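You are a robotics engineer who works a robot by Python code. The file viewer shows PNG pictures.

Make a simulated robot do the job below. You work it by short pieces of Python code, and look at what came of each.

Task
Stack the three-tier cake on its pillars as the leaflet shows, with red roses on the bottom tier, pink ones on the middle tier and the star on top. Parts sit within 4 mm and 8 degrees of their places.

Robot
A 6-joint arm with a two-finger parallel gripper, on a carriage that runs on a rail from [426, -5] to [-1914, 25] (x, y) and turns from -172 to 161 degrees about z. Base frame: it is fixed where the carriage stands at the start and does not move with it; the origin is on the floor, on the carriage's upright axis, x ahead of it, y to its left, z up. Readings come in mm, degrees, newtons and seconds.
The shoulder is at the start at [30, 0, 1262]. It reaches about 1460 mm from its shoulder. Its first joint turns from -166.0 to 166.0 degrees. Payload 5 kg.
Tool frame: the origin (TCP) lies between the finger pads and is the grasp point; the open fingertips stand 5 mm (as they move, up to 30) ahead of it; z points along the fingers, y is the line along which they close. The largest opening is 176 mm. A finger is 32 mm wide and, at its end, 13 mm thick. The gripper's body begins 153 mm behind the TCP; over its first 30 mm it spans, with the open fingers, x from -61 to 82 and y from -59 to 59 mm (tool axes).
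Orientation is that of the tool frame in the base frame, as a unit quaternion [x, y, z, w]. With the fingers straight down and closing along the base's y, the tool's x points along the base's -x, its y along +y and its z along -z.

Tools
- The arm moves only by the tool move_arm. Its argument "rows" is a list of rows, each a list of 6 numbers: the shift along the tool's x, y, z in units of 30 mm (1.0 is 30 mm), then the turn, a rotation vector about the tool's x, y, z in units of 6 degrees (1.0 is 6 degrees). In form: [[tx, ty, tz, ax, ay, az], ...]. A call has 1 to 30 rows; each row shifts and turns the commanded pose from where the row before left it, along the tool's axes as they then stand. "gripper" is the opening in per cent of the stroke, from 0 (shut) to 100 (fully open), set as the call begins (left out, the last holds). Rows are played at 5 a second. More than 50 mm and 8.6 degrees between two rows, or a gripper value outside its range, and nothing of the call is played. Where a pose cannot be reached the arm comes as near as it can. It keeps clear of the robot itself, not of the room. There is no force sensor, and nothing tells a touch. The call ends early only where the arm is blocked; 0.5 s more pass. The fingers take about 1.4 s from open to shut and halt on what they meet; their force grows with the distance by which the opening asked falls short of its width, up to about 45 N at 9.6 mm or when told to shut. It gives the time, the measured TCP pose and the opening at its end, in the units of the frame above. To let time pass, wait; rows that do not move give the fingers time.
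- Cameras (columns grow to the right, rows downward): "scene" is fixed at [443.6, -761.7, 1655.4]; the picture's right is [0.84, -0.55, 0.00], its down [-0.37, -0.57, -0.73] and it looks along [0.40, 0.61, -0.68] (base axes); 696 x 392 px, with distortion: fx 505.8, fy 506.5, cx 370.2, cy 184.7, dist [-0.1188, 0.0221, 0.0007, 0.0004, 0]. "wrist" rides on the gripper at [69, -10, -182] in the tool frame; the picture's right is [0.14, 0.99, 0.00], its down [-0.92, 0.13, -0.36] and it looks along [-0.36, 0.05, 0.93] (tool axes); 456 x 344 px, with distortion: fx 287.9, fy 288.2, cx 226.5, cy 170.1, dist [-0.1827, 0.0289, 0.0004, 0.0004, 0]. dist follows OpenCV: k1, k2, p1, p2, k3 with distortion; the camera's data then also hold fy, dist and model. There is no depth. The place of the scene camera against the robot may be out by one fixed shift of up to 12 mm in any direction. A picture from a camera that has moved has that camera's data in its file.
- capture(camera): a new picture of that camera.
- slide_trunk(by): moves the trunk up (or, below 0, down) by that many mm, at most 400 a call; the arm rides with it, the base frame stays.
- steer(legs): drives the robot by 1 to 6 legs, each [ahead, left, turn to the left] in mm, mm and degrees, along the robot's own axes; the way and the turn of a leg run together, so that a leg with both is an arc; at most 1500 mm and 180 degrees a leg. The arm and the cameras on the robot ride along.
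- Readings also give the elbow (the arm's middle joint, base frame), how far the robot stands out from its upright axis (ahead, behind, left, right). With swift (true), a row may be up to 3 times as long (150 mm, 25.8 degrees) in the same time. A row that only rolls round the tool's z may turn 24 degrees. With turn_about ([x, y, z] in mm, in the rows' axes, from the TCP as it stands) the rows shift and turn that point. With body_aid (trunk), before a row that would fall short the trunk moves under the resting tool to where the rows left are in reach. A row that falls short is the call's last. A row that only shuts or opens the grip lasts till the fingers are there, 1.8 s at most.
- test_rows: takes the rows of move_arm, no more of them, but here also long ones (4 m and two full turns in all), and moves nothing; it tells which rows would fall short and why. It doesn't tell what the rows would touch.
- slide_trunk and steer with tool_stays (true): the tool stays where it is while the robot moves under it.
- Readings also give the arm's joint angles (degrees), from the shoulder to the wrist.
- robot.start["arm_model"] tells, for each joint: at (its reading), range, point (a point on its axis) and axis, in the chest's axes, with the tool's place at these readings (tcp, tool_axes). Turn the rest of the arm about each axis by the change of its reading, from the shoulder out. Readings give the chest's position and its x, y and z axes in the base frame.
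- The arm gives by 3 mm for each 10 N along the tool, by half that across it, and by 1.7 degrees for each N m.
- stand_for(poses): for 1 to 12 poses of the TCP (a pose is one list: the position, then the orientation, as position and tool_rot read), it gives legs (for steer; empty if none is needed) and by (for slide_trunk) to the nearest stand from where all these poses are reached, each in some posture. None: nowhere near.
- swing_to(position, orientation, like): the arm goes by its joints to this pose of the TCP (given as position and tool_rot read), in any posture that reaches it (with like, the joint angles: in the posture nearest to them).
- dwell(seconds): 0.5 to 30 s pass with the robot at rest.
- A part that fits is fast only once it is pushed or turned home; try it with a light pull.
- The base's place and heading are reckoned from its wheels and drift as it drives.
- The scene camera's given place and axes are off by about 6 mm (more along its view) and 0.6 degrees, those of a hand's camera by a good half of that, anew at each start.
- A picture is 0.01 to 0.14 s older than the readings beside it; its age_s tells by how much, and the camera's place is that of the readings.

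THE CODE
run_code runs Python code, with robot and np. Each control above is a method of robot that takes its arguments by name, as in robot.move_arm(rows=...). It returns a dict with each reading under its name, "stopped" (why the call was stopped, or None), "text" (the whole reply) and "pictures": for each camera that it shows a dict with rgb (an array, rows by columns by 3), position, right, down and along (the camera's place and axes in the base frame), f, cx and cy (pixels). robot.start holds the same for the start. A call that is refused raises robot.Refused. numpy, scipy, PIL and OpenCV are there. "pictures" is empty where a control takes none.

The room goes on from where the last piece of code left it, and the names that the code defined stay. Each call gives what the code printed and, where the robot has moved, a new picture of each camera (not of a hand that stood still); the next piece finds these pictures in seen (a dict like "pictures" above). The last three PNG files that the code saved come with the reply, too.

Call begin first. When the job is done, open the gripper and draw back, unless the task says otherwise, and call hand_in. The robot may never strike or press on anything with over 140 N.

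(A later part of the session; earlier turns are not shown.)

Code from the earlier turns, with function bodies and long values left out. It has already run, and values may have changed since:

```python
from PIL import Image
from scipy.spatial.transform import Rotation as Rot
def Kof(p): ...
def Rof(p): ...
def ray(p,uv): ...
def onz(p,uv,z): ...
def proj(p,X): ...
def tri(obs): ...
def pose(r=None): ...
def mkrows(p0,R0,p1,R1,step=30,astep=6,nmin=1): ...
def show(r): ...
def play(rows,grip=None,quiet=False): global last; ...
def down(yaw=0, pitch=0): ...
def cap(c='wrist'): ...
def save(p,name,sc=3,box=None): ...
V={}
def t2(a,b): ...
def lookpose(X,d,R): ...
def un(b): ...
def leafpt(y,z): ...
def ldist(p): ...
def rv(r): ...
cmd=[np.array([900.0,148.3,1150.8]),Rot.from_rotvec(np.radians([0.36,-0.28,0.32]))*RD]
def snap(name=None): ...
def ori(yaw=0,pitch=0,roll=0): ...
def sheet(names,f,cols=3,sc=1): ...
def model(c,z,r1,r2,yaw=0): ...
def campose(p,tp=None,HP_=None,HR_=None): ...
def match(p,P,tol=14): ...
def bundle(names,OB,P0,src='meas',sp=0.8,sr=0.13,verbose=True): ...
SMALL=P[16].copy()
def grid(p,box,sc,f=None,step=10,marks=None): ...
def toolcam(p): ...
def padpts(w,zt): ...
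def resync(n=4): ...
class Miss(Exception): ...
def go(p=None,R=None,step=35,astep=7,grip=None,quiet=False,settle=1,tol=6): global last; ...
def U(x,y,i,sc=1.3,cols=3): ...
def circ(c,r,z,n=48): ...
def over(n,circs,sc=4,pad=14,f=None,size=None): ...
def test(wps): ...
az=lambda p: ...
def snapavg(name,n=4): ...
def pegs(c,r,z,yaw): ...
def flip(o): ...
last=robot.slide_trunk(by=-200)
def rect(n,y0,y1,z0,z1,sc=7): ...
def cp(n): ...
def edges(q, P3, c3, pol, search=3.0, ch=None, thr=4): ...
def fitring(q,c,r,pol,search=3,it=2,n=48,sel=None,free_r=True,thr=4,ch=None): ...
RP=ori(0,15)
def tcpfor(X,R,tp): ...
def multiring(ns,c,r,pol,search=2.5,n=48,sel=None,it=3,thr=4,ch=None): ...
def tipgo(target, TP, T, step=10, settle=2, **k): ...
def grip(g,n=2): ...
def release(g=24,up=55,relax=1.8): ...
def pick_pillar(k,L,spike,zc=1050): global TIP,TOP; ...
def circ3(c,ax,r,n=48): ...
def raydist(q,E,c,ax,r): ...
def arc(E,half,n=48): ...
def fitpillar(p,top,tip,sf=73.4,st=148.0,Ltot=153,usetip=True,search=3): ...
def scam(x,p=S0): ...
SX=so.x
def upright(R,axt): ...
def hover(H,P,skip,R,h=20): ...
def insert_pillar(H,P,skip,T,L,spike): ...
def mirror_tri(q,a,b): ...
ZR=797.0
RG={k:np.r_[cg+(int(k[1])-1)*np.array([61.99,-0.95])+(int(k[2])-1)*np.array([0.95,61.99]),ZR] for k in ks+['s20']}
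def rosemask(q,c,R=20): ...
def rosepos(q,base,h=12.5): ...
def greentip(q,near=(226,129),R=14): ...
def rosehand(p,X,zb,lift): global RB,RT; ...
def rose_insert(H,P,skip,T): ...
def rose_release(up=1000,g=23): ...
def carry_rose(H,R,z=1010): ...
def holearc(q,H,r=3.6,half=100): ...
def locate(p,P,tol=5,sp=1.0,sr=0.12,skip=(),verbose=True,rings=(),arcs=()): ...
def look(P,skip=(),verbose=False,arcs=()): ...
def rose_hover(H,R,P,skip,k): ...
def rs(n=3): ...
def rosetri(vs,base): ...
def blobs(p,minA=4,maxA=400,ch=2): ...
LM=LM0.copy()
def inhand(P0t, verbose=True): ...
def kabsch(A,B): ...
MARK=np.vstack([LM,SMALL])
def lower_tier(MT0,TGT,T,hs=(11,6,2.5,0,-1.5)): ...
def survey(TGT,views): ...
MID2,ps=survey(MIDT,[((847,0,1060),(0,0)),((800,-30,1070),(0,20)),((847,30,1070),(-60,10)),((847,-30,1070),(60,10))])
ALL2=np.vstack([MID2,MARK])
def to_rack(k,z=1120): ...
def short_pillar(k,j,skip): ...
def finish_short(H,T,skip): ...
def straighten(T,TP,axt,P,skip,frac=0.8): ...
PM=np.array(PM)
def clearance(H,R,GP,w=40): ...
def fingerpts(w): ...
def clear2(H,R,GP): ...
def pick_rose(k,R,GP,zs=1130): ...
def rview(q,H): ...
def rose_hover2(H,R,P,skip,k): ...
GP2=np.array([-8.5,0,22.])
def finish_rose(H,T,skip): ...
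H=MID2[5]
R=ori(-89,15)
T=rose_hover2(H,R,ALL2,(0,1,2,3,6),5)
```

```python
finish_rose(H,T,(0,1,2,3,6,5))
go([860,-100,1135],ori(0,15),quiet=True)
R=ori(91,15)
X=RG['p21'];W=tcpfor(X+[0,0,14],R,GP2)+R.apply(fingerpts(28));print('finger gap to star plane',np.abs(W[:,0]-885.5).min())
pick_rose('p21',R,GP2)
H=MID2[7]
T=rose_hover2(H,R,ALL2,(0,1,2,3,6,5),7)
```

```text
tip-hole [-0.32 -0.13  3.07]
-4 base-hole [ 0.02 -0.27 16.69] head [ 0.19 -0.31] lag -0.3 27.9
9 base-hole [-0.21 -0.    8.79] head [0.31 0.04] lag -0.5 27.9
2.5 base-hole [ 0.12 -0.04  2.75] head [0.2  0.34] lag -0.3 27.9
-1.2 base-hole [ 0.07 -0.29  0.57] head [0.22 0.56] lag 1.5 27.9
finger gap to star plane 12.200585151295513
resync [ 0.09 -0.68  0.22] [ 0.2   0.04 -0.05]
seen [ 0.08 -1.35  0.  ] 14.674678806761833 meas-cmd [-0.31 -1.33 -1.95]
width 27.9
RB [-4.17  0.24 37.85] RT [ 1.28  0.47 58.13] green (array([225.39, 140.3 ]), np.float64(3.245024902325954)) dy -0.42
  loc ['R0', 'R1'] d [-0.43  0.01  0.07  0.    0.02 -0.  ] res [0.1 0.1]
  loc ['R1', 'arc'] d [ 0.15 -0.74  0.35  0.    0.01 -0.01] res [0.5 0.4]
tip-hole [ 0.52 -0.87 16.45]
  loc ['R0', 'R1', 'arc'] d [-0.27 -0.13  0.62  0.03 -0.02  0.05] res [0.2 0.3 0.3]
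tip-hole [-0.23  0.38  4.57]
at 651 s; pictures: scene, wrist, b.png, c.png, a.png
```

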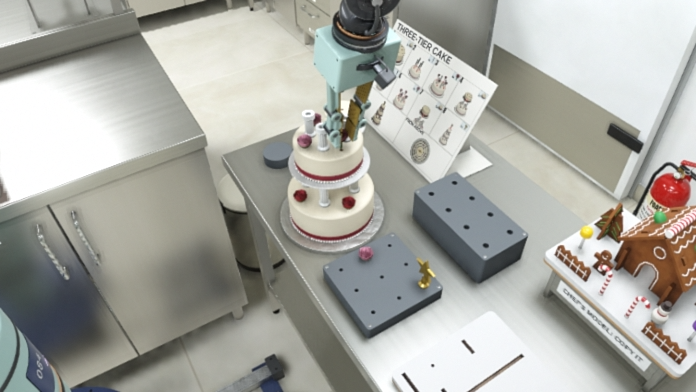

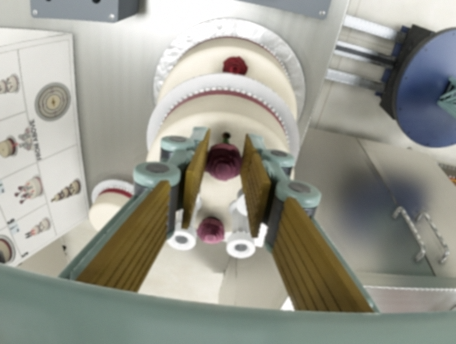

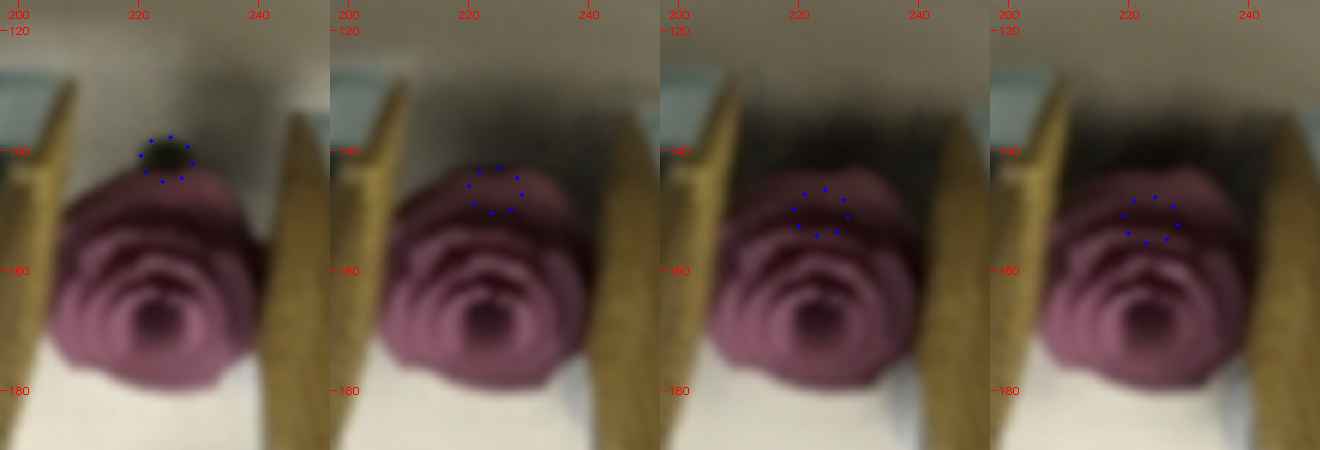

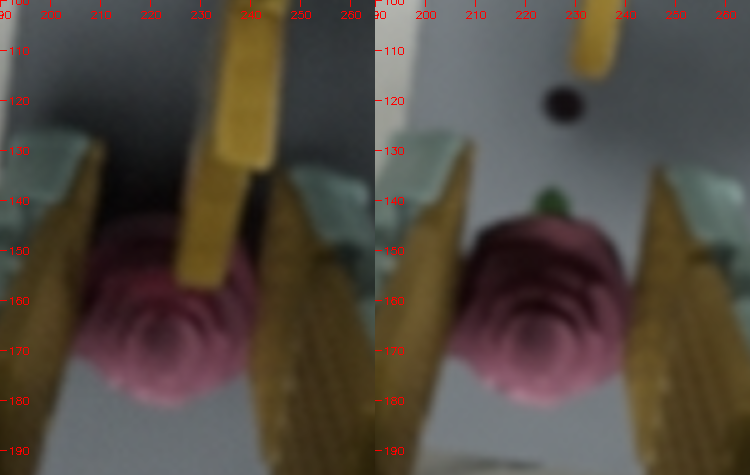

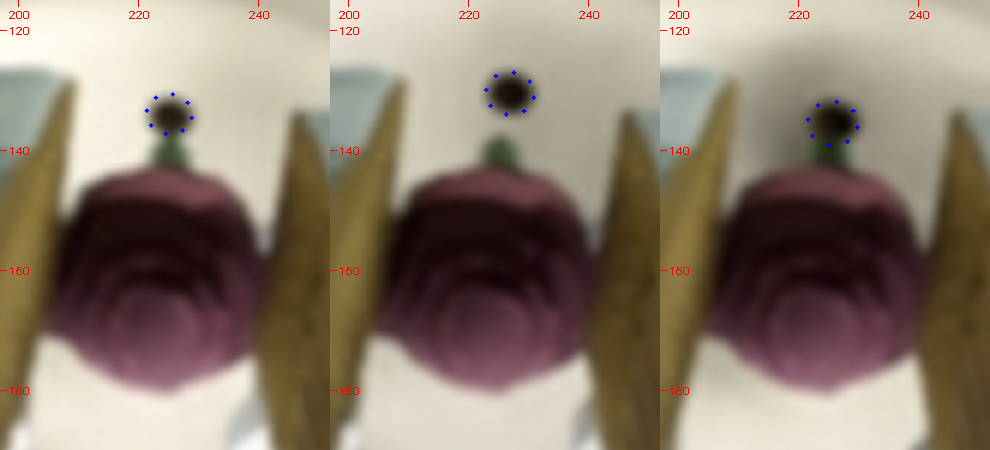

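```python
finish_rose(H,T,(0,1,2,3,6,5,7))
pick_rose('p12',RP,np.array([-10.5,0,22.3]))
H=MID2[4];R=ori(-170.5,15)
print(clear2(H,R,RB-14*(RT-RB)/21))
go([cmd[0][0],cmd[0][1],1135],quiet=True);go([870,-60,1135],ori(-80,15),quiet=True)
T=rose_hover2(H,R,ALL2,(0,1,2,3,6,5,7),4);print(last['joint angles'])
```

```text
-4 base-hole [ 0.14  0.22 16.82] head [-0.16  1.16] lag -0.1 27.9
9 base-hole [ 0.01 -0.27  9.2 ] head [-0.2   0.94] lag 0.1 27.9
2.5 base-hole [ 0.49 -0.11  1.95] head [-0.33  0.54] lag -0.5 27.9
-1.2 base-hole [0.27 0.02 0.64] head [-0.36  0.51] lag 1.3 27.9
resync [-0.91  0.12  0.09] [-0.08 -0.17 -0.24]
seen [ 0.86 -0.19  0.  ] 15.418312870761673 meas-cmd [ 1.49 -0.88  0.28]
width 28.2
RB [-5.75 -0.14 36.92] RT [-0.29 -0.28 57.2 ] green (array([224.32, 141.77]), np.float64(5.568346692160371)) dy 0.12
(np.float64(2.2), np.float64(2.0))
  loc [8, 9, 10, 11, 'R2'] d [ 0.36  0.26 -0.31  0.02 -0.08 -0.05] res [0.  0.1 0.1 0.1 0.1]
  loc [8, 9, 10, 11, 'R2', 'arc'] d [-0.14  0.03 -0.07  0.   -0.08 -0.07] res [0.1 0.1 0.1 0.1 0.1 0.1]
tip-hole [-0.53 -0.63 15.36]
  loc [8, 9, 10, 11, 'arc'] d [-0.11  0.21  0.06 -0.02 -0.13 -0.06] res [0.1 0.1 0.  0.1 0.2]
tip-hole [0.45 0.27 3.95]
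[-1.2, 47.4, 0.0, 59.6, -2.4, 87.7, 171.8]
at 682 s; pictures: scene, wrist, b.png, c.png, a.png
```

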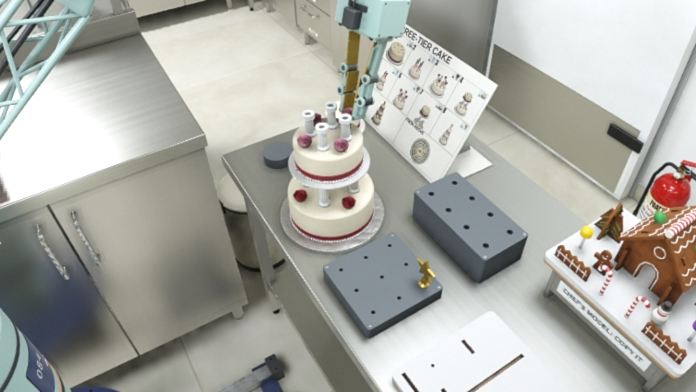

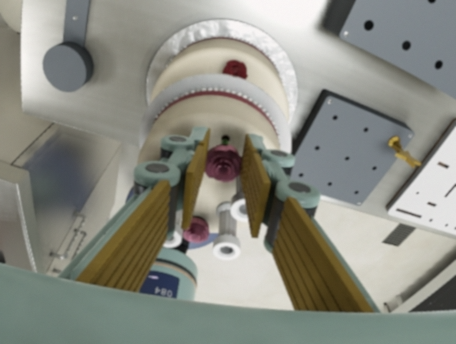

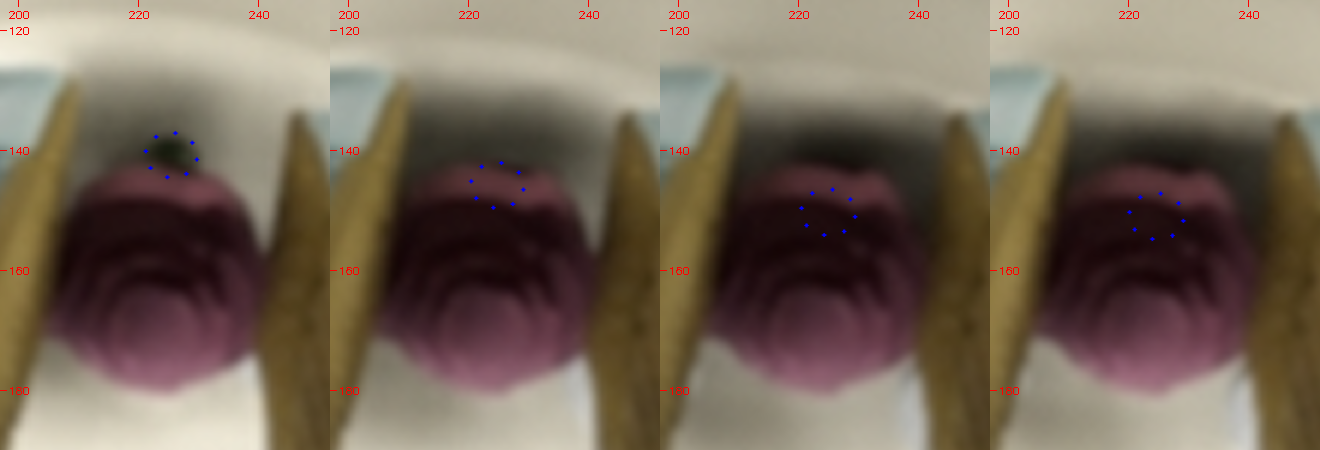

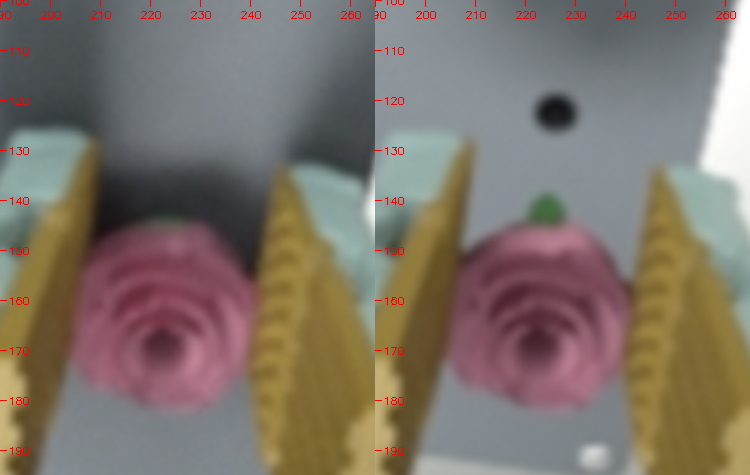

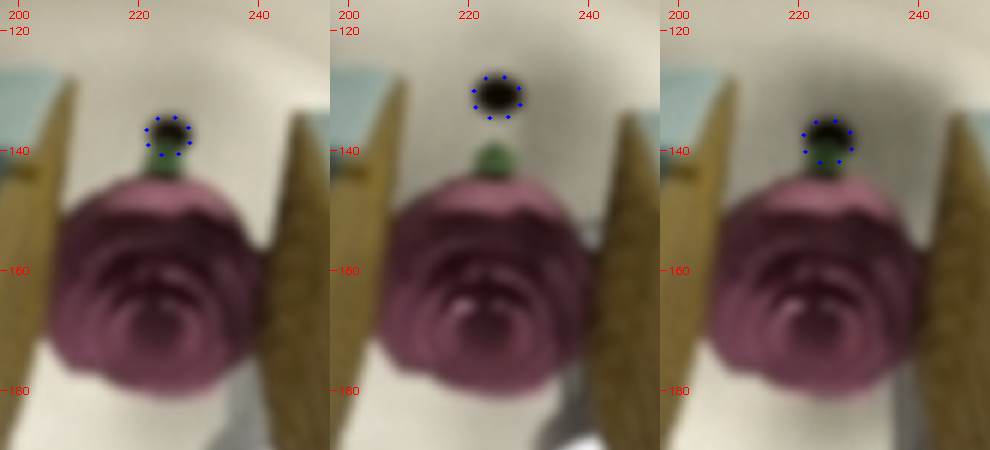

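```python
finish_rose(H,T,(0,1,2,3,4,6,5,7))
go([870,0,1145],ori(-120,5),quiet=True,grip=100)
vs=[]
for pp,o in[((847,0,1145),(-120,5)),((847,30,1130),(-60,10)),((820,0,1130),(0,10)),((880,0,1130),(0,-8)),((847,-30,1130),(60,10))]:
    go(pp,ori(*o),settle=2,quiet=True);T,q=look(ALL2,tuple(range(8)),True);vs.append(q)
for k in range(4,8):
    try: print(k,rosetri(vs,MID2[k]))
    except Exception as e: print(k,'too few views')
PM=[]
for k in range(4):
    x,e=multiring(vs,MID2[k]+[0,0,55],13.1,-1);print(k,x[:3]-MID2[k],x[3],e);PM.append(x[:3])
PM=np.array(PM);RINGS=PM.copy()
Image.fromarray(np.hstack([over(q,[circ(MID2[k],14.5,MID2[k][2]+16,10) for k in range(4,8)],3,size=(160,160)) for q in vs[1:4]])).save('a.png')
```

```text
-4 base-hole [ 0.28 -0.27 16.42] head [-0.41 -0.37] lag -0.6 28.2
9 base-hole [ 0.32 -0.1   9.75] head [-0.31 -0.26] lag 0.2 28.2
2.5 base-hole [-0.04  0.41  3.15] head [ 0.02 -0.26] lag 0.8 28.2
-1.2 base-hole [-0.38  0.09  0.7 ] head [ 0.06 -0.32] lag 2.7 28.2
  loc [8, 9, 10, 11, 13, 14, 15, 'R0', 'R1', 'R2', 'R3'] d [-1.85  0.71 -0.71 -0.05 -0.22  0.19] res [0.  0.1 0.  0.1 0.2 0.1 0.1 0.1 0.4 0.1 0.3]
  loc [9, 10, 12, 13, 14, 15, 16, 'R0', 'R1', 'R2', 'R3'] d [-0.94  1.16 -0.68  0.05 -0.14  0.06] res [0.  0.1 0.2 0.  0.  0.2 0.1 0.1 0.2 0.1 0.1]
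  loc [8, 9, 10, 11, 13, 14, 15, 'R0', 'R1', 'R2', 'R3'] d [-1.32  1.64  0.69  0.18 -0.09  0.02] res [0.1 0.  0.  0.  0.1 0.1 0.2 0.1 0.3 0.2 0.2]
  loc [8, 9, 10, 11, 13, 14, 15, 16, 'R0', 'R1', 'R2'] d [-0.95  0.06  0.66 -0.04 -0.19 -0.08] res [0.1 0.1 0.1 0.1 0.1 0.1 0.2 0.2 0.3 0.6 0.3]
  loc [13, 14, 15, 'R0', 'R1', 'R2', 'R3'] d [-0.22  0.69  0.55 -0.01 -0.01  0.04] res [0.1 0.  0.2 0.1 0.2 0.4 0.2]
4 (array([-1.1, -0. , 14.4]), array([0.4, 0.3, 0.5]))
5 (array([ 0.3, -0.5, 16.1]), array([0.1, 0.2, 0.2]))
6 (array([ 0.4, -0.1, 14.6]), array([0.2, 0.1, 0.2, 0.2]))
7 (array([-0.2,  0.8, 15.4]), array([0.2, 0.1, 0.1]))
0 [-0.61 -0.55 55.33] 13.080037661767651 0.11889151971421708
1 [ 0.18 -0.01 55.3 ] 13.077831427450654 0.18866816754843985
2 [ 0.41 -0.38 54.75] 13.05039291531535 0.19353874955948136
3 [ 0.1  -0.14 55.45] 13.078790197292006 0.20347308732366187
at 701 s; pictures: scene, wrist, b.png, a.png
```

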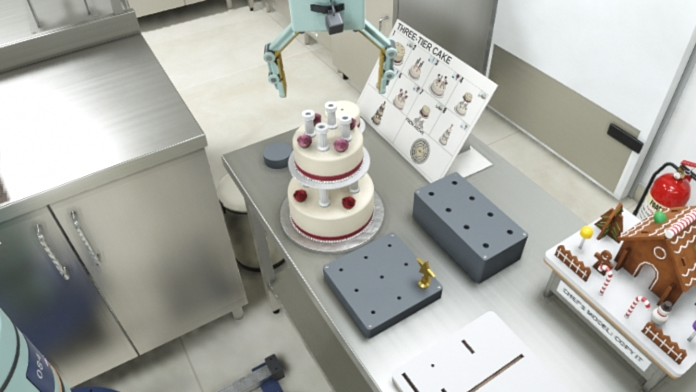

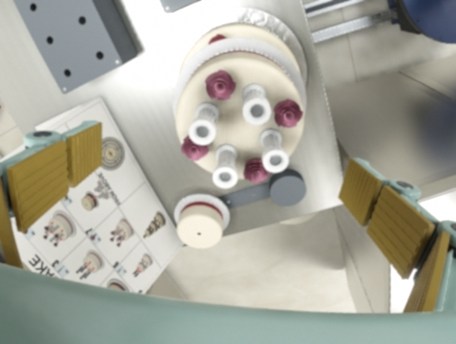

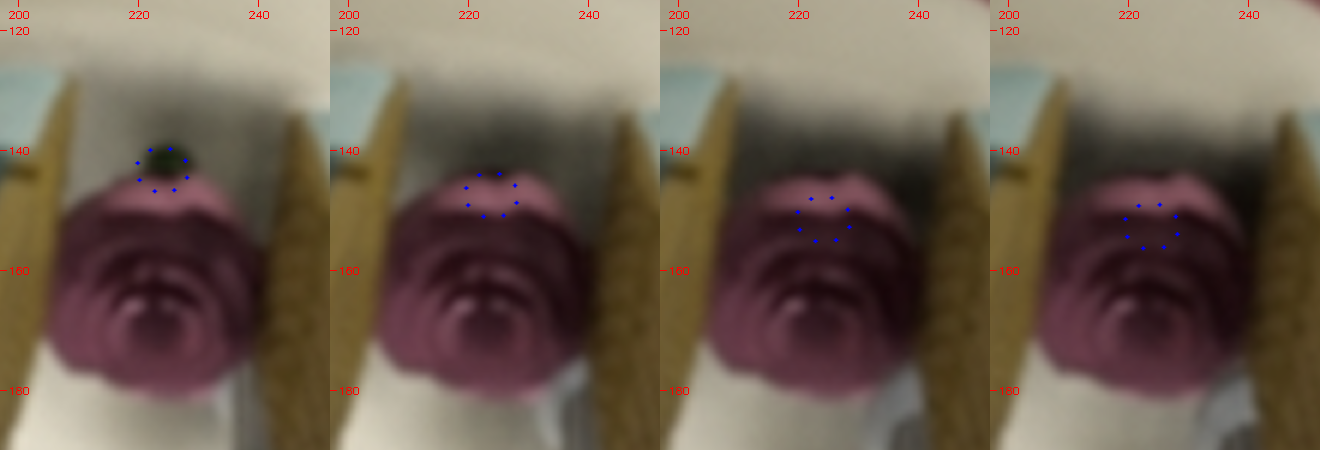

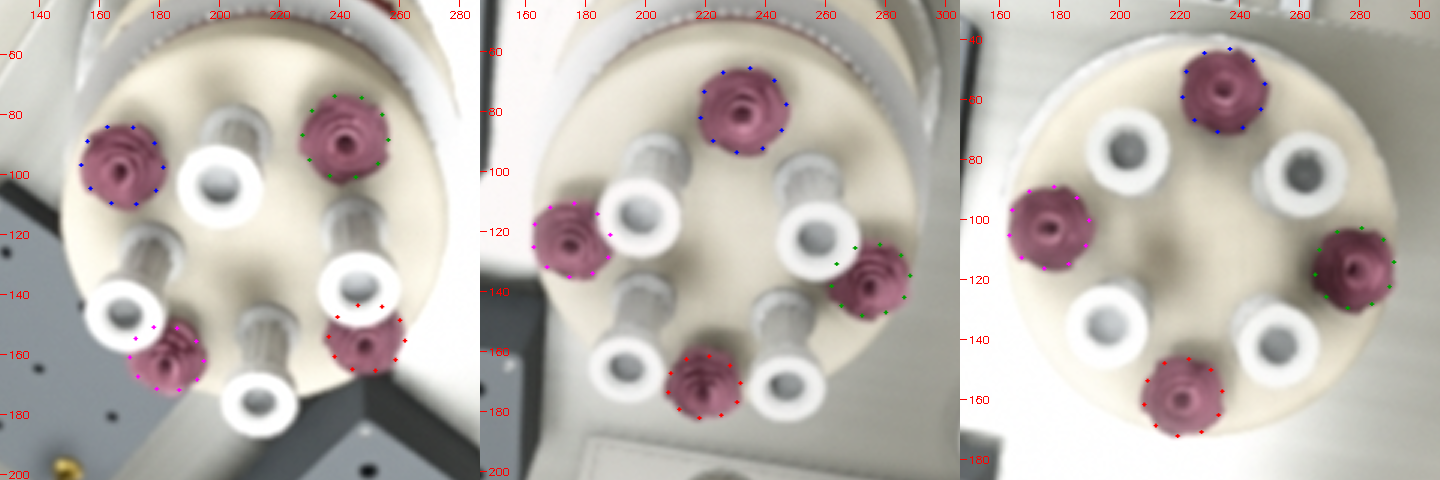

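```python
go([847,60,1140],ori(0,0),quiet=True)
RM=ori(-0.7,0)
test([((950,240,1100),RM),((SMALL[0],SMALL[1],950),RM),((SMALL[0],SMALL[1],834),RM)])
go([950,240,1100],RM,quiet=True,grip=74)
go([SMALL[0],SMALL[1],950],RM,quiet=True);rs(3)
go([SMALL[0],SMALL[1],895],RM,settle=2,step=20)
RINGS=np.zeros((0,3))
T,q=look(MARK,(),True);print(T[0]-cmd[0],np.degrees((T[1]*RM.inv()).as_rotvec()))
tipgo([SMALL[0],SMALL[1],860],np.zeros(3),T,step=12);T,q=look(MARK,(),True)
tipgo([SMALL[0],SMALL[1],834],np.zeros(3),T,step=10);T,q=look(MARK,(),True);print(T[0],np.degrees((T[1]*RM.inv()).as_rotvec()));T0=T
a=V['cur']
print(grip(106/1.76),grip(94/1.76,3));b=snapavg('sb',2)
go(cmd[0]+[0,0,14],step=4,settle=3);c=snapavg('sc',2)
ST0=T0[1].inv().apply(SMALL-T0[0]);print(ST0)
for p in(a,b,c): print(match(toolcam(p),ST0[None],8))
ax=T0[1].inv().apply([0,0,-1.])
Image.fromarray(np.hstack([over(toolcam(p),[circ3(ST0+3*ax,ax,50,36),circ3(ST0+55*ax,ax,65,36)],3,size=(190,220)) for p in(a,b,c)])).save('a.png')
```

```text
5 every row is in reach
resync [ 0.19  0.63 -0.73] [-0.15  0.15  0.2 ]
t 708 cmd [1034.44  259.02  895.  ] err [-0.84  0.48  0.5 ] [-0.11  0.    0.24] grip 129.5 j [-14.5, 59.5, 0.0, 51.7, 0.0, 69.0, 15.0]
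  loc [8] d [-0.84 -0.22 -0.24 -0.    0.01 -0.  ] res [0.]
[-1.68  0.26  0.26] [-0.12  0.01  0.24]
  loc [8] d [ 0.95 -0.15  0.28 -0.   -0.   -0.  ] res [0.]
  loc [8] d [-0.52 -0.3  -0.2   0.   -0.   -0.  ] res [0.]
[1034.1   258.99  834.16] [-0.11 -0.    0.24]
105.5 100.1
t 715 cmd [1034.01  259.12  848.36] err [ 2.19 -0.32 -1.16] [ 0.    0.23 -0.22] grip 100.1 j [-14.5, 61.4, 0.0, 53.3, 0.0, 65.4, 15.4]
[ -0.34   0.   -13.93]
[(0, array([224.03, 170.3 ]))]
[(0, array([224.28, 170.38]))]
[(0, array([224.29, 170.38]))]
at 715 s; pictures: scene, wrist, a.png
```

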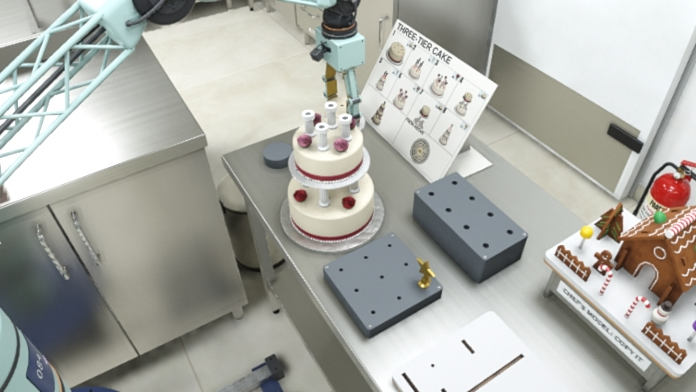

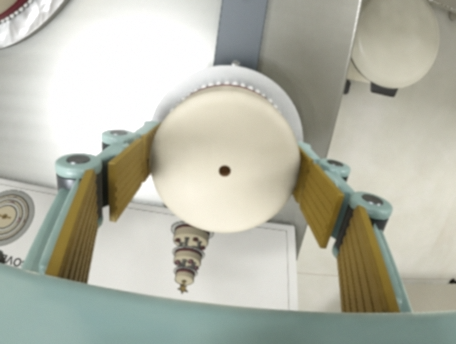

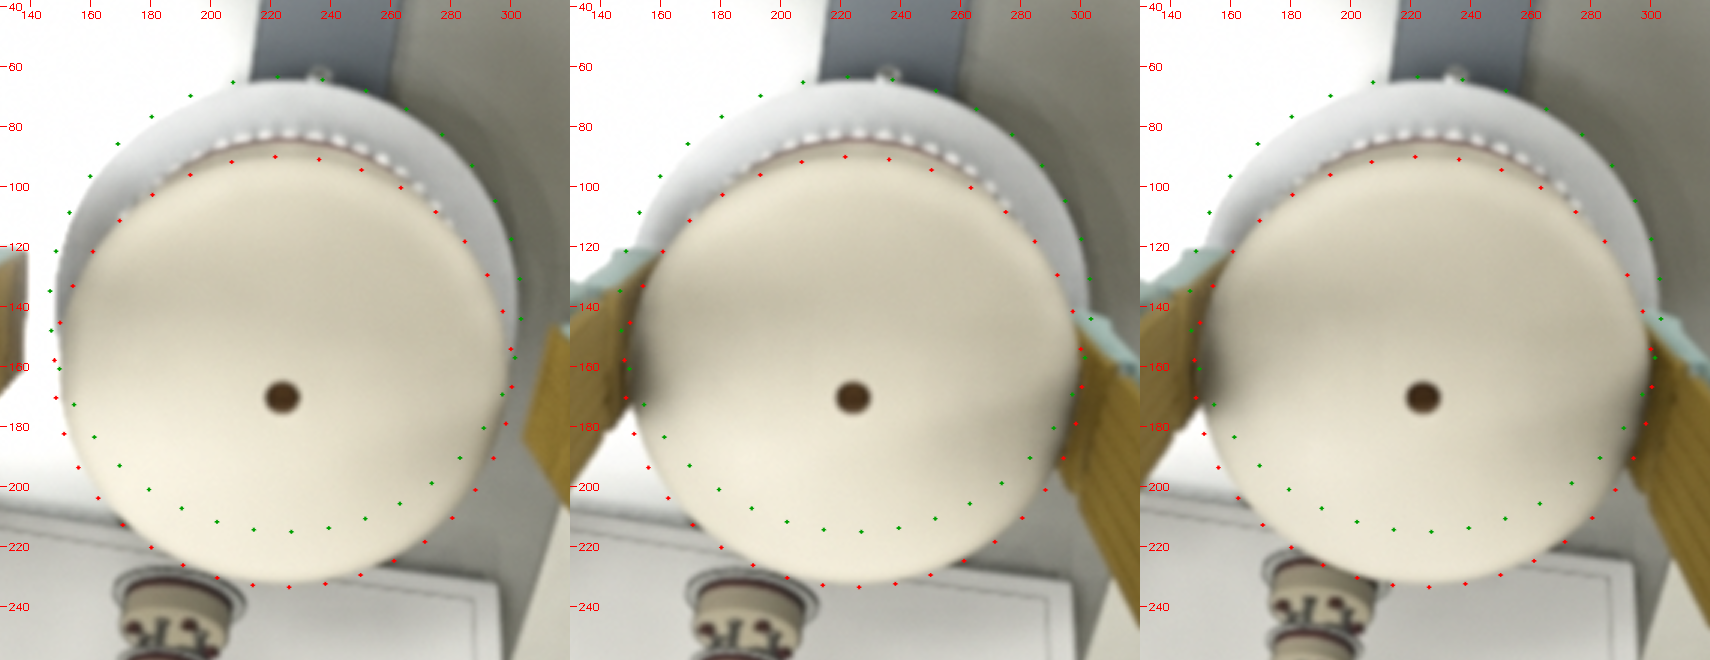

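```python
cS=PM.mean(0);yawS=np.degrees(np.mean([np.angle(complex(*(PM[k]-cS)[:2])*np.exp(-1j*np.radians(45+90*k))) for k in range(4)]));print(cS,yawS)
def smallhole():
    p=snapavg('cur2',2);q=toolcam(p);u=match(q,ST0[None],8)[0][1];return onz(q,u,ST0[2])
ST=smallhole();print(ST)
TOPT=np.r_[cS[:2],cS[2]+59.0]
RS=Rot.from_euler('z',yawS+0.73,degrees=True)*ori(-0.7+0.1,0)
pS=tcpfor(TOPT,RS,ST);print(pS)
go([cmd[0][0],cmd[0][1],950],step=15,quiet=True)
go([960,235,1140],RS,step=20,quiet=True)
RINGS=PM.copy()
go([pS[0],115,1140],step=20,settle=2,quiet=True)
T,q=look(MARK,(8,),True);print(T[0]-cmd[0],np.degrees((T[1]*cmd[1].inv()).as_rotvec()));save(q,'a.png',2)
go([pS[0],pS[1],1140],step=15,quiet=True)
RINGS=np.zeros((0,3))
go(pS+[0,0,22],step=8,settle=2,quiet=True)
T,q=look(MARK,(8,),True);print(T[0]-cmd[0],np.degrees((T[1]*cmd[1].inv()).as_rotvec()))
ST=smallhole();print(ST,T[0]+T[1].apply(ST)-TOPT)
```

```text
[ 847.38    0.7  1050.14] 1.0938566576048723
[ -0.38   0.17 -13.93]
[ 847.01    0.52 1095.22]
  loc [0, 1, 2, 5, 'R1', 'R2', 'R3'] d [-0.82  0.36 -0.5   0.04 -0.16 -0.02] res [0.1 0.1 0.1 0.  0.1 0.2 0.2]
[-0.53 -0.14 -1.2 ] [ 0.04 -0.16 -0.21]
  loc [0, 1, 2, 3, 7] d [-0.31  1.06  0.63  0.01  0.01 -0.04] res [0.1 0.1 0.1 0.1 0.1]
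[-0.52  0.14 -0.99] [ 0.01  0.01 -0.12]
[ -0.43   0.2  -13.93] [-0.46  0.16 21.01]
at 725 s; pictures: scene, wrist, a.png
```

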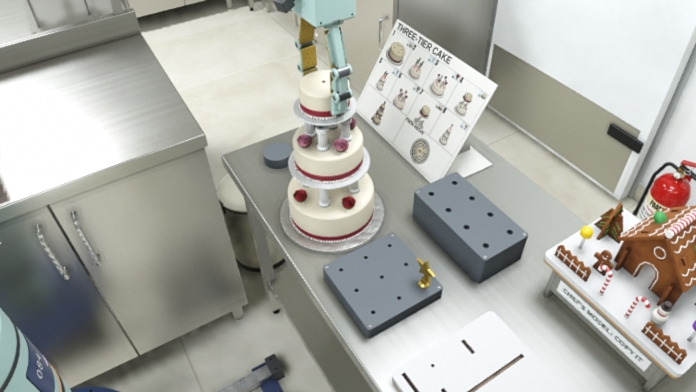

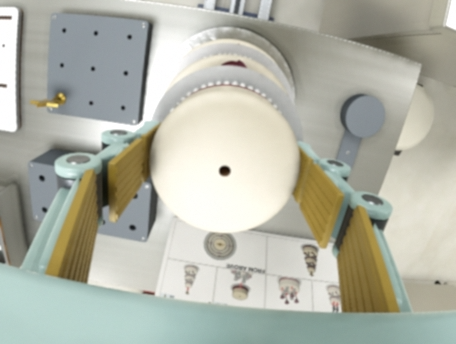

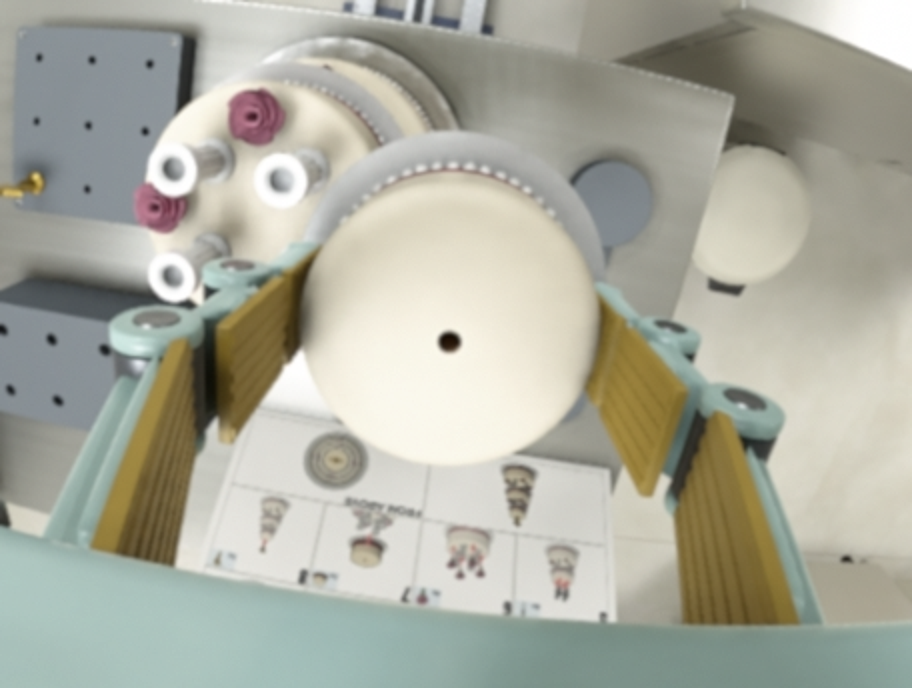

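```python
base=T[0][2]-cmd[0][2]
for h in(11,6,2.5,0,-1.5):
    tipgo(TOPT+[0,0,h],ST,T,step=4);T,q=look(MARK,(8,));s_=smallhole();lag=T[0][2]-cmd[0][2]-base
    print(h,'off',T[0]+T[1].apply(s_)-TOPT,'rot',np.degrees((T[1]*cmd[1].inv()).as_rotvec()),'inhand',s_,'lag %.1f'%lag,last['grip_width'])
    if lag>2.5: break
S=cap('scene');grid(S,(270,55,390,200),7,'a.png');
```

```text
11 off [ 0.15  0.24 11.46] rot [-0.01 -0.02 -0.13] inhand [ -0.43   0.19 -13.93] lag 0.5 100.1
6 off [-0.01 -0.22  5.73] rot [-0.1  -0.06 -0.16] inhand [ -0.43   0.19 -13.93] lag 0.2 100.1
2.5 off [-0.51  0.12  2.79] rot [-0.05 -0.02 -0.17] inhand [ -0.42   0.19 -13.93] lag 0.5 100.1
0 off [-0.29  0.09 -0.07] rot [-0.14 -0.05 -0.16] inhand [ -0.43   0.19 -13.93] lag 0.4 100.1
-1.5 off [ 0.21 -0.14 -0.48] rot [-0.19 -0.03 -0.21] inhand [ -0.45   0.2  -13.93] lag 1.4 100.1
at 729 s; pictures: scene, wrist, a.png
```

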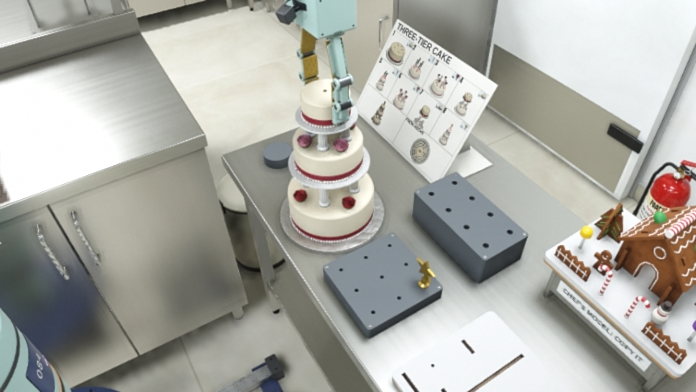

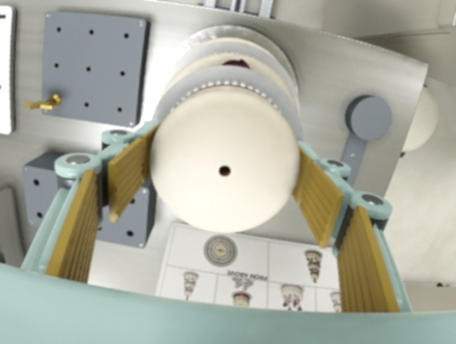

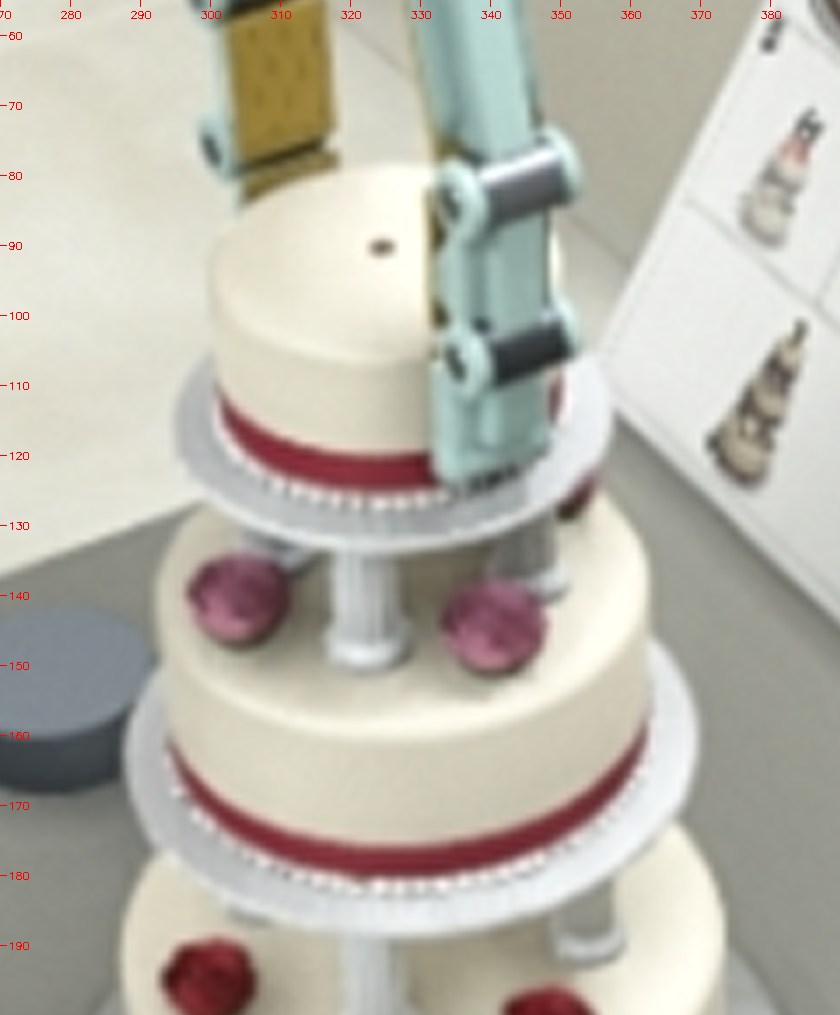

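```python
go(cmd[0]+[0,0,1.0],quiet=True);grip(106/1.76);grip(74)
go(cmd[0]+[0,0,85],step=12,quiet=True)
ob=[]
for pp,o in[((847,0,1170),(0,0)),((810,0,1175),(0,22)),((847,30,1175),(-60,12)),((847,-30,1175),(60,12)),((847,-10,1175),(90,15))]:
    go(pp,ori(*o),settle=2,quiet=True);T,q=look(MARK,(8,),True);m=match(q,TOPT[None],5);ob.append((q,m[0][1]))
HS,e=tri(ob);print(HS,e,HS-TOPT)
XS_=RG['s20']+[0.6,-0.6,0];XS_[2]=795.5
R=ori(89.1,15);GS=np.array([0,0,20.])
pg=tcpfor([XS_[0],XS_[1],843],R,GS)
go([pg[0],pg[1],1180],R,quiet=True,grip=20)
go(pg+[0,0,150],quiet=True);rs(2)
go(pg+[0,0,50],R,settle=2)
T,q=look(MARK,(8,),True);print(T[0]-cmd[0])
def starpts(b):
    a=np.radians(90+36*np.arange(10));r=np.where(np.arange(10)%2,12,30)
    return np.c_[np.full(10,b[0]),b[1]+r*np.cos(a),b[2]+47+r*np.sin(a)]
over(q,[starpts(XS_),circ(XS_,9.5,XS_[2]+1,12)],8,size=(110,120),f='a.png');
```

```text
loc [0, 1, 2, 3, 6, 7] d [ 0.12  1.1  -0.08  0.03  0.03  0.1 ] res [0.1 0.  0.  0.1 0.1 0.2]
  loc [2, 3, 7] d [-0.5   0.28  0.63 -0.01  0.01  0.04] res [0.  0.  0.1]
  loc [1, 2, 4, 5, 6, 7] d [ 0.01 -0.27 -0.56 -0.05 -0.07 -0.  ] res [0.  0.1 0.2 0.1 0.1 0.1]
  loc [6, 7] d [-0.78  0.61 -0.06  0.03  0.07  0.04] res [0.1 0.1]
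  no marks
[ 848.06    0.16 1108.56] [0.13 0.44 0.29 0.8  0.56] [ 0.68 -0.53 -0.58]
resync [-1.18 -0.22 -1.36] [ 0.16 -0.22 -0.23]
t 751 cmd [ 886.03 -311.03  912.32] err [ 1.17  1.33 -1.92] [ 0.12  0.13 -0.06] grip 35.2 j [24.9, 49.7, 0.0, 73.3, 15.2, 64.2, -121.4]
  loc [0, 3, 5, 6, 7] d [-0.47 -0.93 -0.79 -0.07 -0.1   0.01] res [0.1 0.4 0.2 0.1 0.3]
[ 0.7   0.4  -2.71]
at 751 s; pictures: scene, wrist, a.png
```

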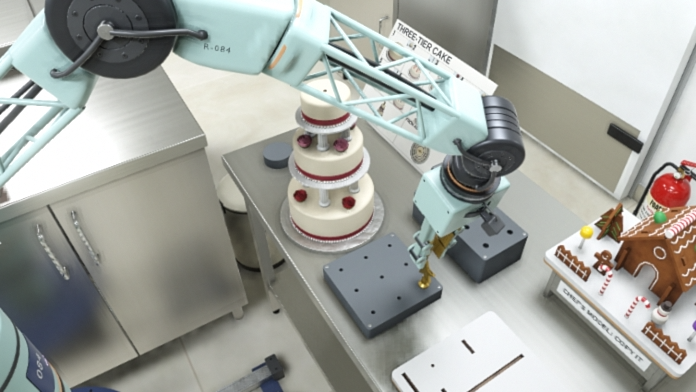

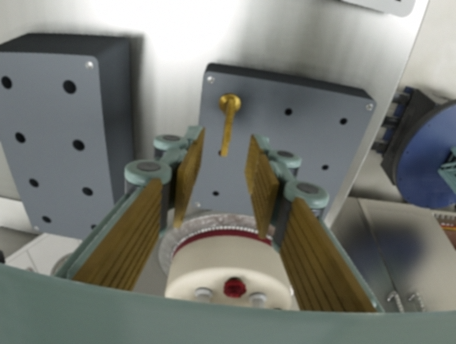

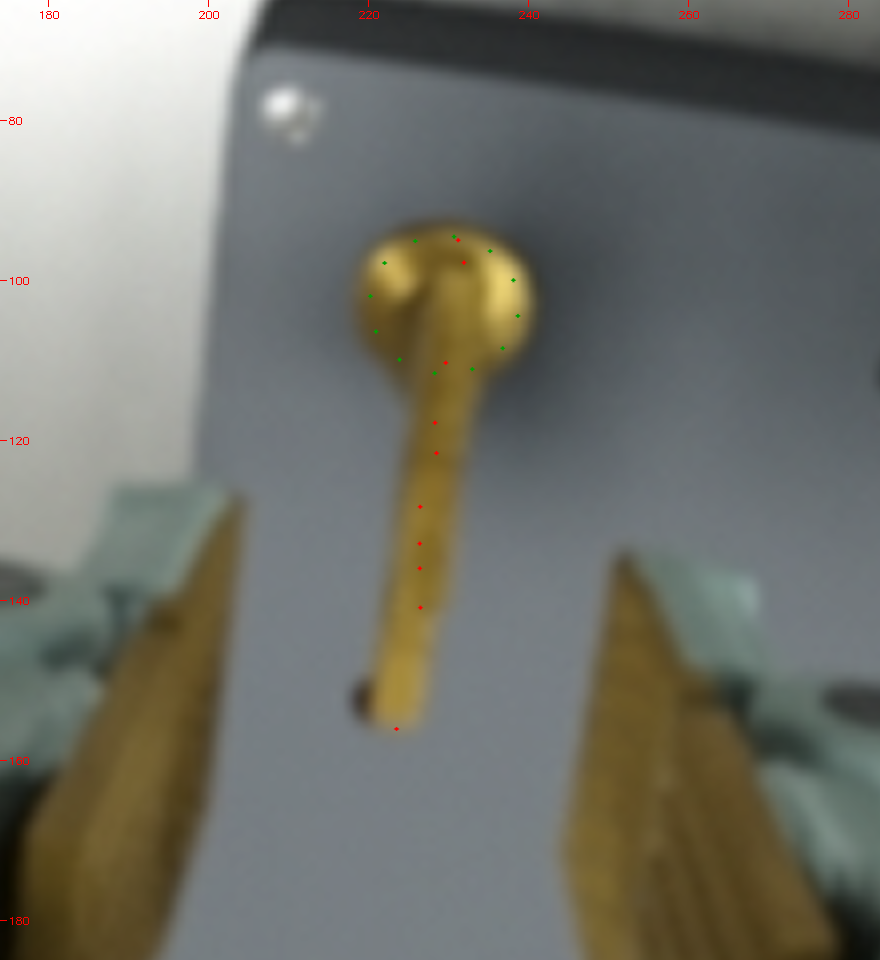

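```python
tipgo(pg+[0,0,20],np.zeros(3),T,step=12);T,q=look(MARK,(8,))
tipgo(pg,np.zeros(3),T,step=10);Tg,q=look(MARK,(8,),True);print(Tg[0]-pg)
a=V['cur'];print(grip(0,3));b=snapavg('sb',2)
g=cmd[0].copy()
go(g+[0,0,20],step=8,quiet=True);go(g+[0,0,70],step=15,settle=2)
T,q=look(MARK,(8,),True);c=V['cur']
SB=Tg[1].inv().apply(XS_-Tg[0]);dn=Tg[1].inv().apply([0,0,-1.]);print(SB,dn)
ms=[(proj(toolcam(c),[SB+L*dn for L in(0,10,20,25,30)]),(255,0,0))]
Image.fromarray(np.hstack([grid(k,(200,85,255,185),8,step=10,marks=ms) for k in(a,b,c)])).save('a.png')
S=cap('scene');S['rgb']=np.mean([cap('scene')['rgb'] for i in range(3)],0).round().astype(np.uint8);sq=scam(SX,S)
grid(sq,(405,235,455,300),14,'b.png',marks=[(proj(sq,T[0]+T[1].apply([SB+L*dn for L in(0,10,20,30)])),(255,0,0))]);
```

```text
loc [0, 3, 6, 7] d [-0.37 -0.11  0.05 -0.11 -0.12  0.01] res [0.1 0.4 0.2 0.2]
[-0.75  0.06  0.44]
6.1
t 757 cmd [ 885.11 -310.91  933.77] err [ 0.69 -0.49 -0.87] [-0.05  0.13 -0.06] grip 6.1 j [24.9, 48.7, 0.0, 72.5, 15.0, 66.0, -120.9]
  loc [0, 1, 4, 5, 6, 7] d [-0.38 -0.21 -0.19  0.   -0.13 -0.02] res [0.1 0.1 0.3 0.2 0.1 0.2]
[12.46 -0.75 66.29] [ 0.26 -0.    0.97]
at 757 s; pictures: scene, wrist, a.png, b.png
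```

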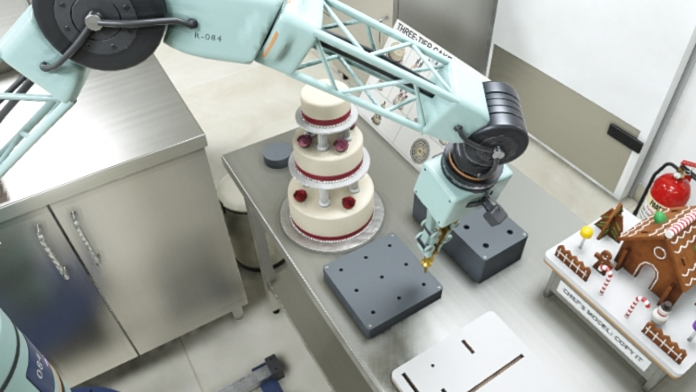

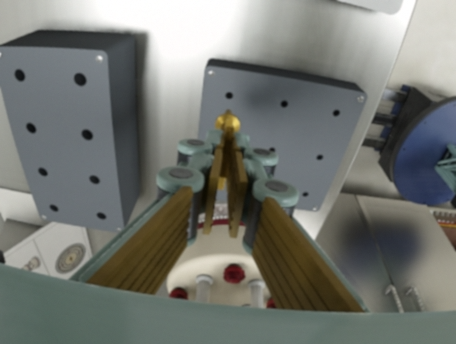

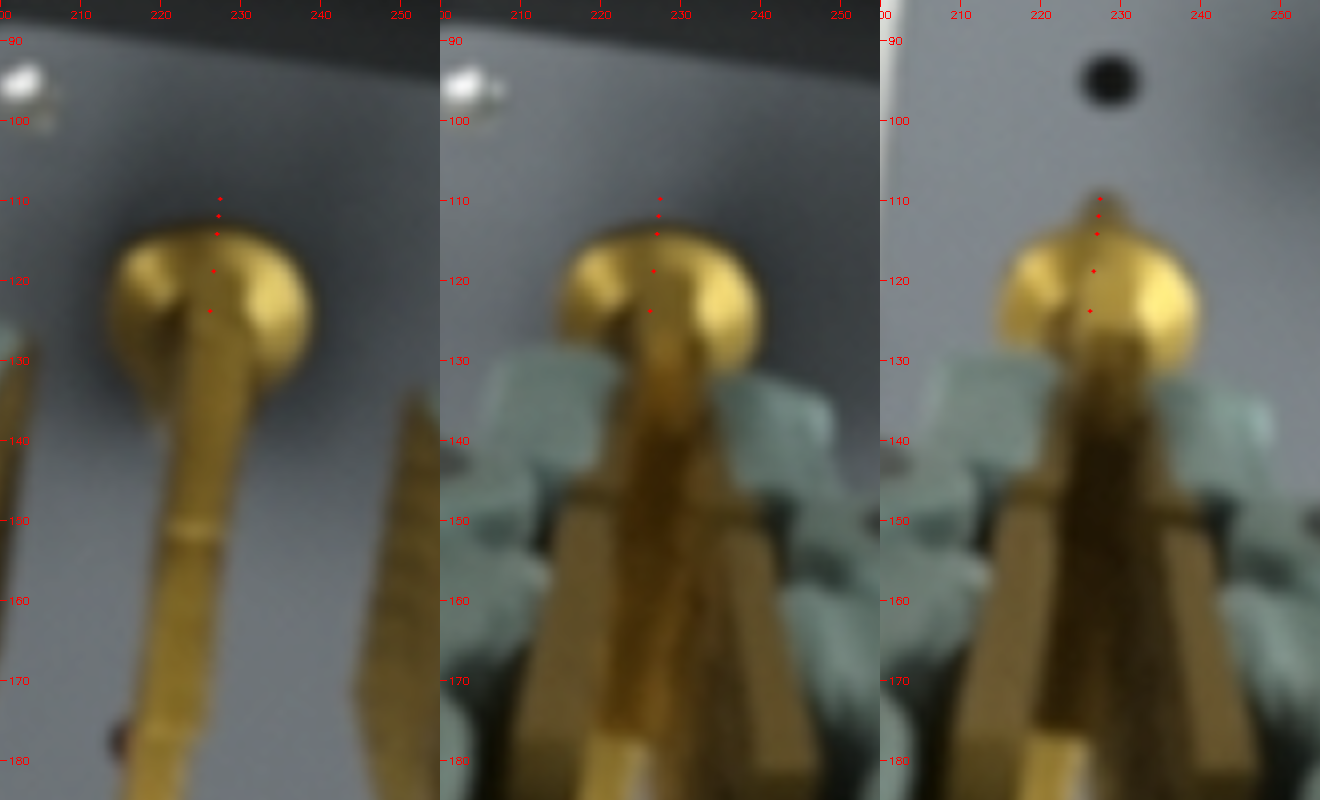

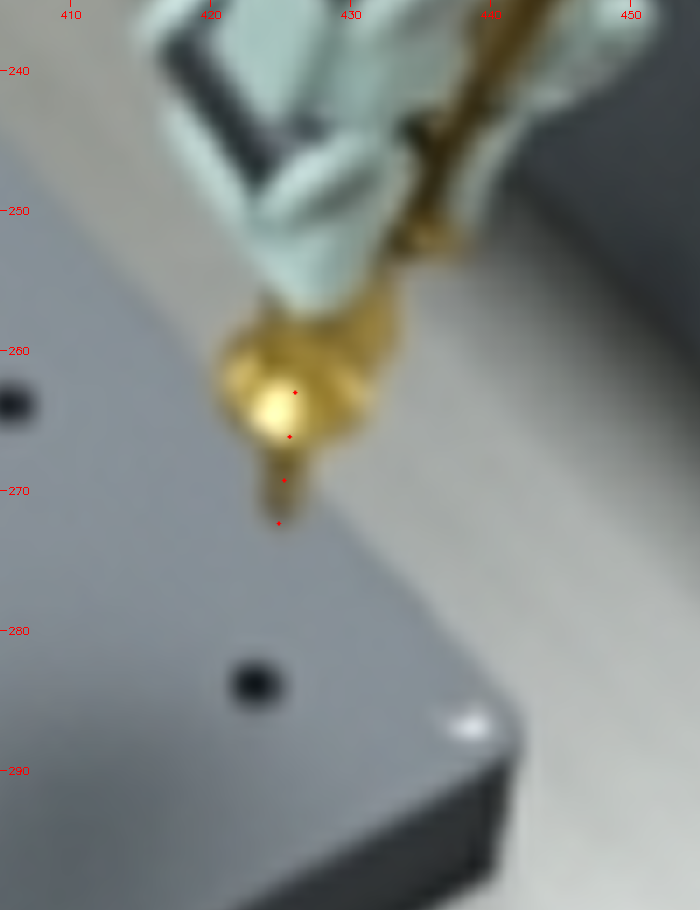

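```python
RB=SB.copy();RB[1]=0.25;RT=SB+27*dn;RT[1]=-0.2
R=ori(90.9,15);H=HS;PT_=np.vstack([HS,LM])
test([((cmd[0][0],cmd[0][1],1240),cmd[1]),(tcpfor(H+[0,0,35],R,RT),R)])
go([cmd[0][0],cmd[0][1],1245],quiet=True)
g=tcpfor(H,R,RT);go([g[0],g[1],1245],R,quiet=True,step=25)
def rview(q,H): return grid(q,(200,85,255,150),7,step=20,marks=[(proj(q,circ(H,3.7,H[2],8)),(0,0,255))])
go(tcpfor(H+[0,0,28],R,RT),R,settle=2,step=12)
T,q=look(PT_,(),True);ims=[rview(q,H)]
for h in(18,10,5):
    tipgo(H+[0,0,h],RT,T,step=6);T,q=look(PT_,(0,),True,[H]);print('tip-hole',T[0]+T[1].apply(RT)-H,np.degrees((T[1]*R.inv()).as_rotvec()));ims.append(rview(q,H))
Image.fromarray(np.hstack(ims)).save('a.png')
```

```text
6 every row is in reach
t 763 cmd [ 847.94   -4.96 1230.81] err [ 0.16  1.76 -1.41] [-0.05  0.22 -0.05] grip 6.1 j [6.3, 29.3, 0.0, 73.1, 15.0, 80.1, -100.0]
  loc [0] d [ 0.02 -0.75 -0.29 -0.02 -0.   -0.  ] res [0.]
  loc ['arc'] d [ 0.71 -0.46 -0.21 -0.03 -0.05 -0.  ] res [0.1]
tip-hole [ 0.36 -1.1  18.46] [-0.08  0.17 -0.06]
  loc ['arc'] d [ 0.01 -0.32 -0.14 -0.02 -0.    0.  ] res [0.1]
tip-hole [ 0.13  0.43 10.18] [-0.07  0.21 -0.05]
  loc ['arc'] d [-0.06 -0.22 -0.1  -0.02  0.    0.  ] res [0.]
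tip-hole [-0.17  0.16  4.86] [-0.06  0.38 -0.03]
at 766 s; pictures: scene, wrist, a.png
```

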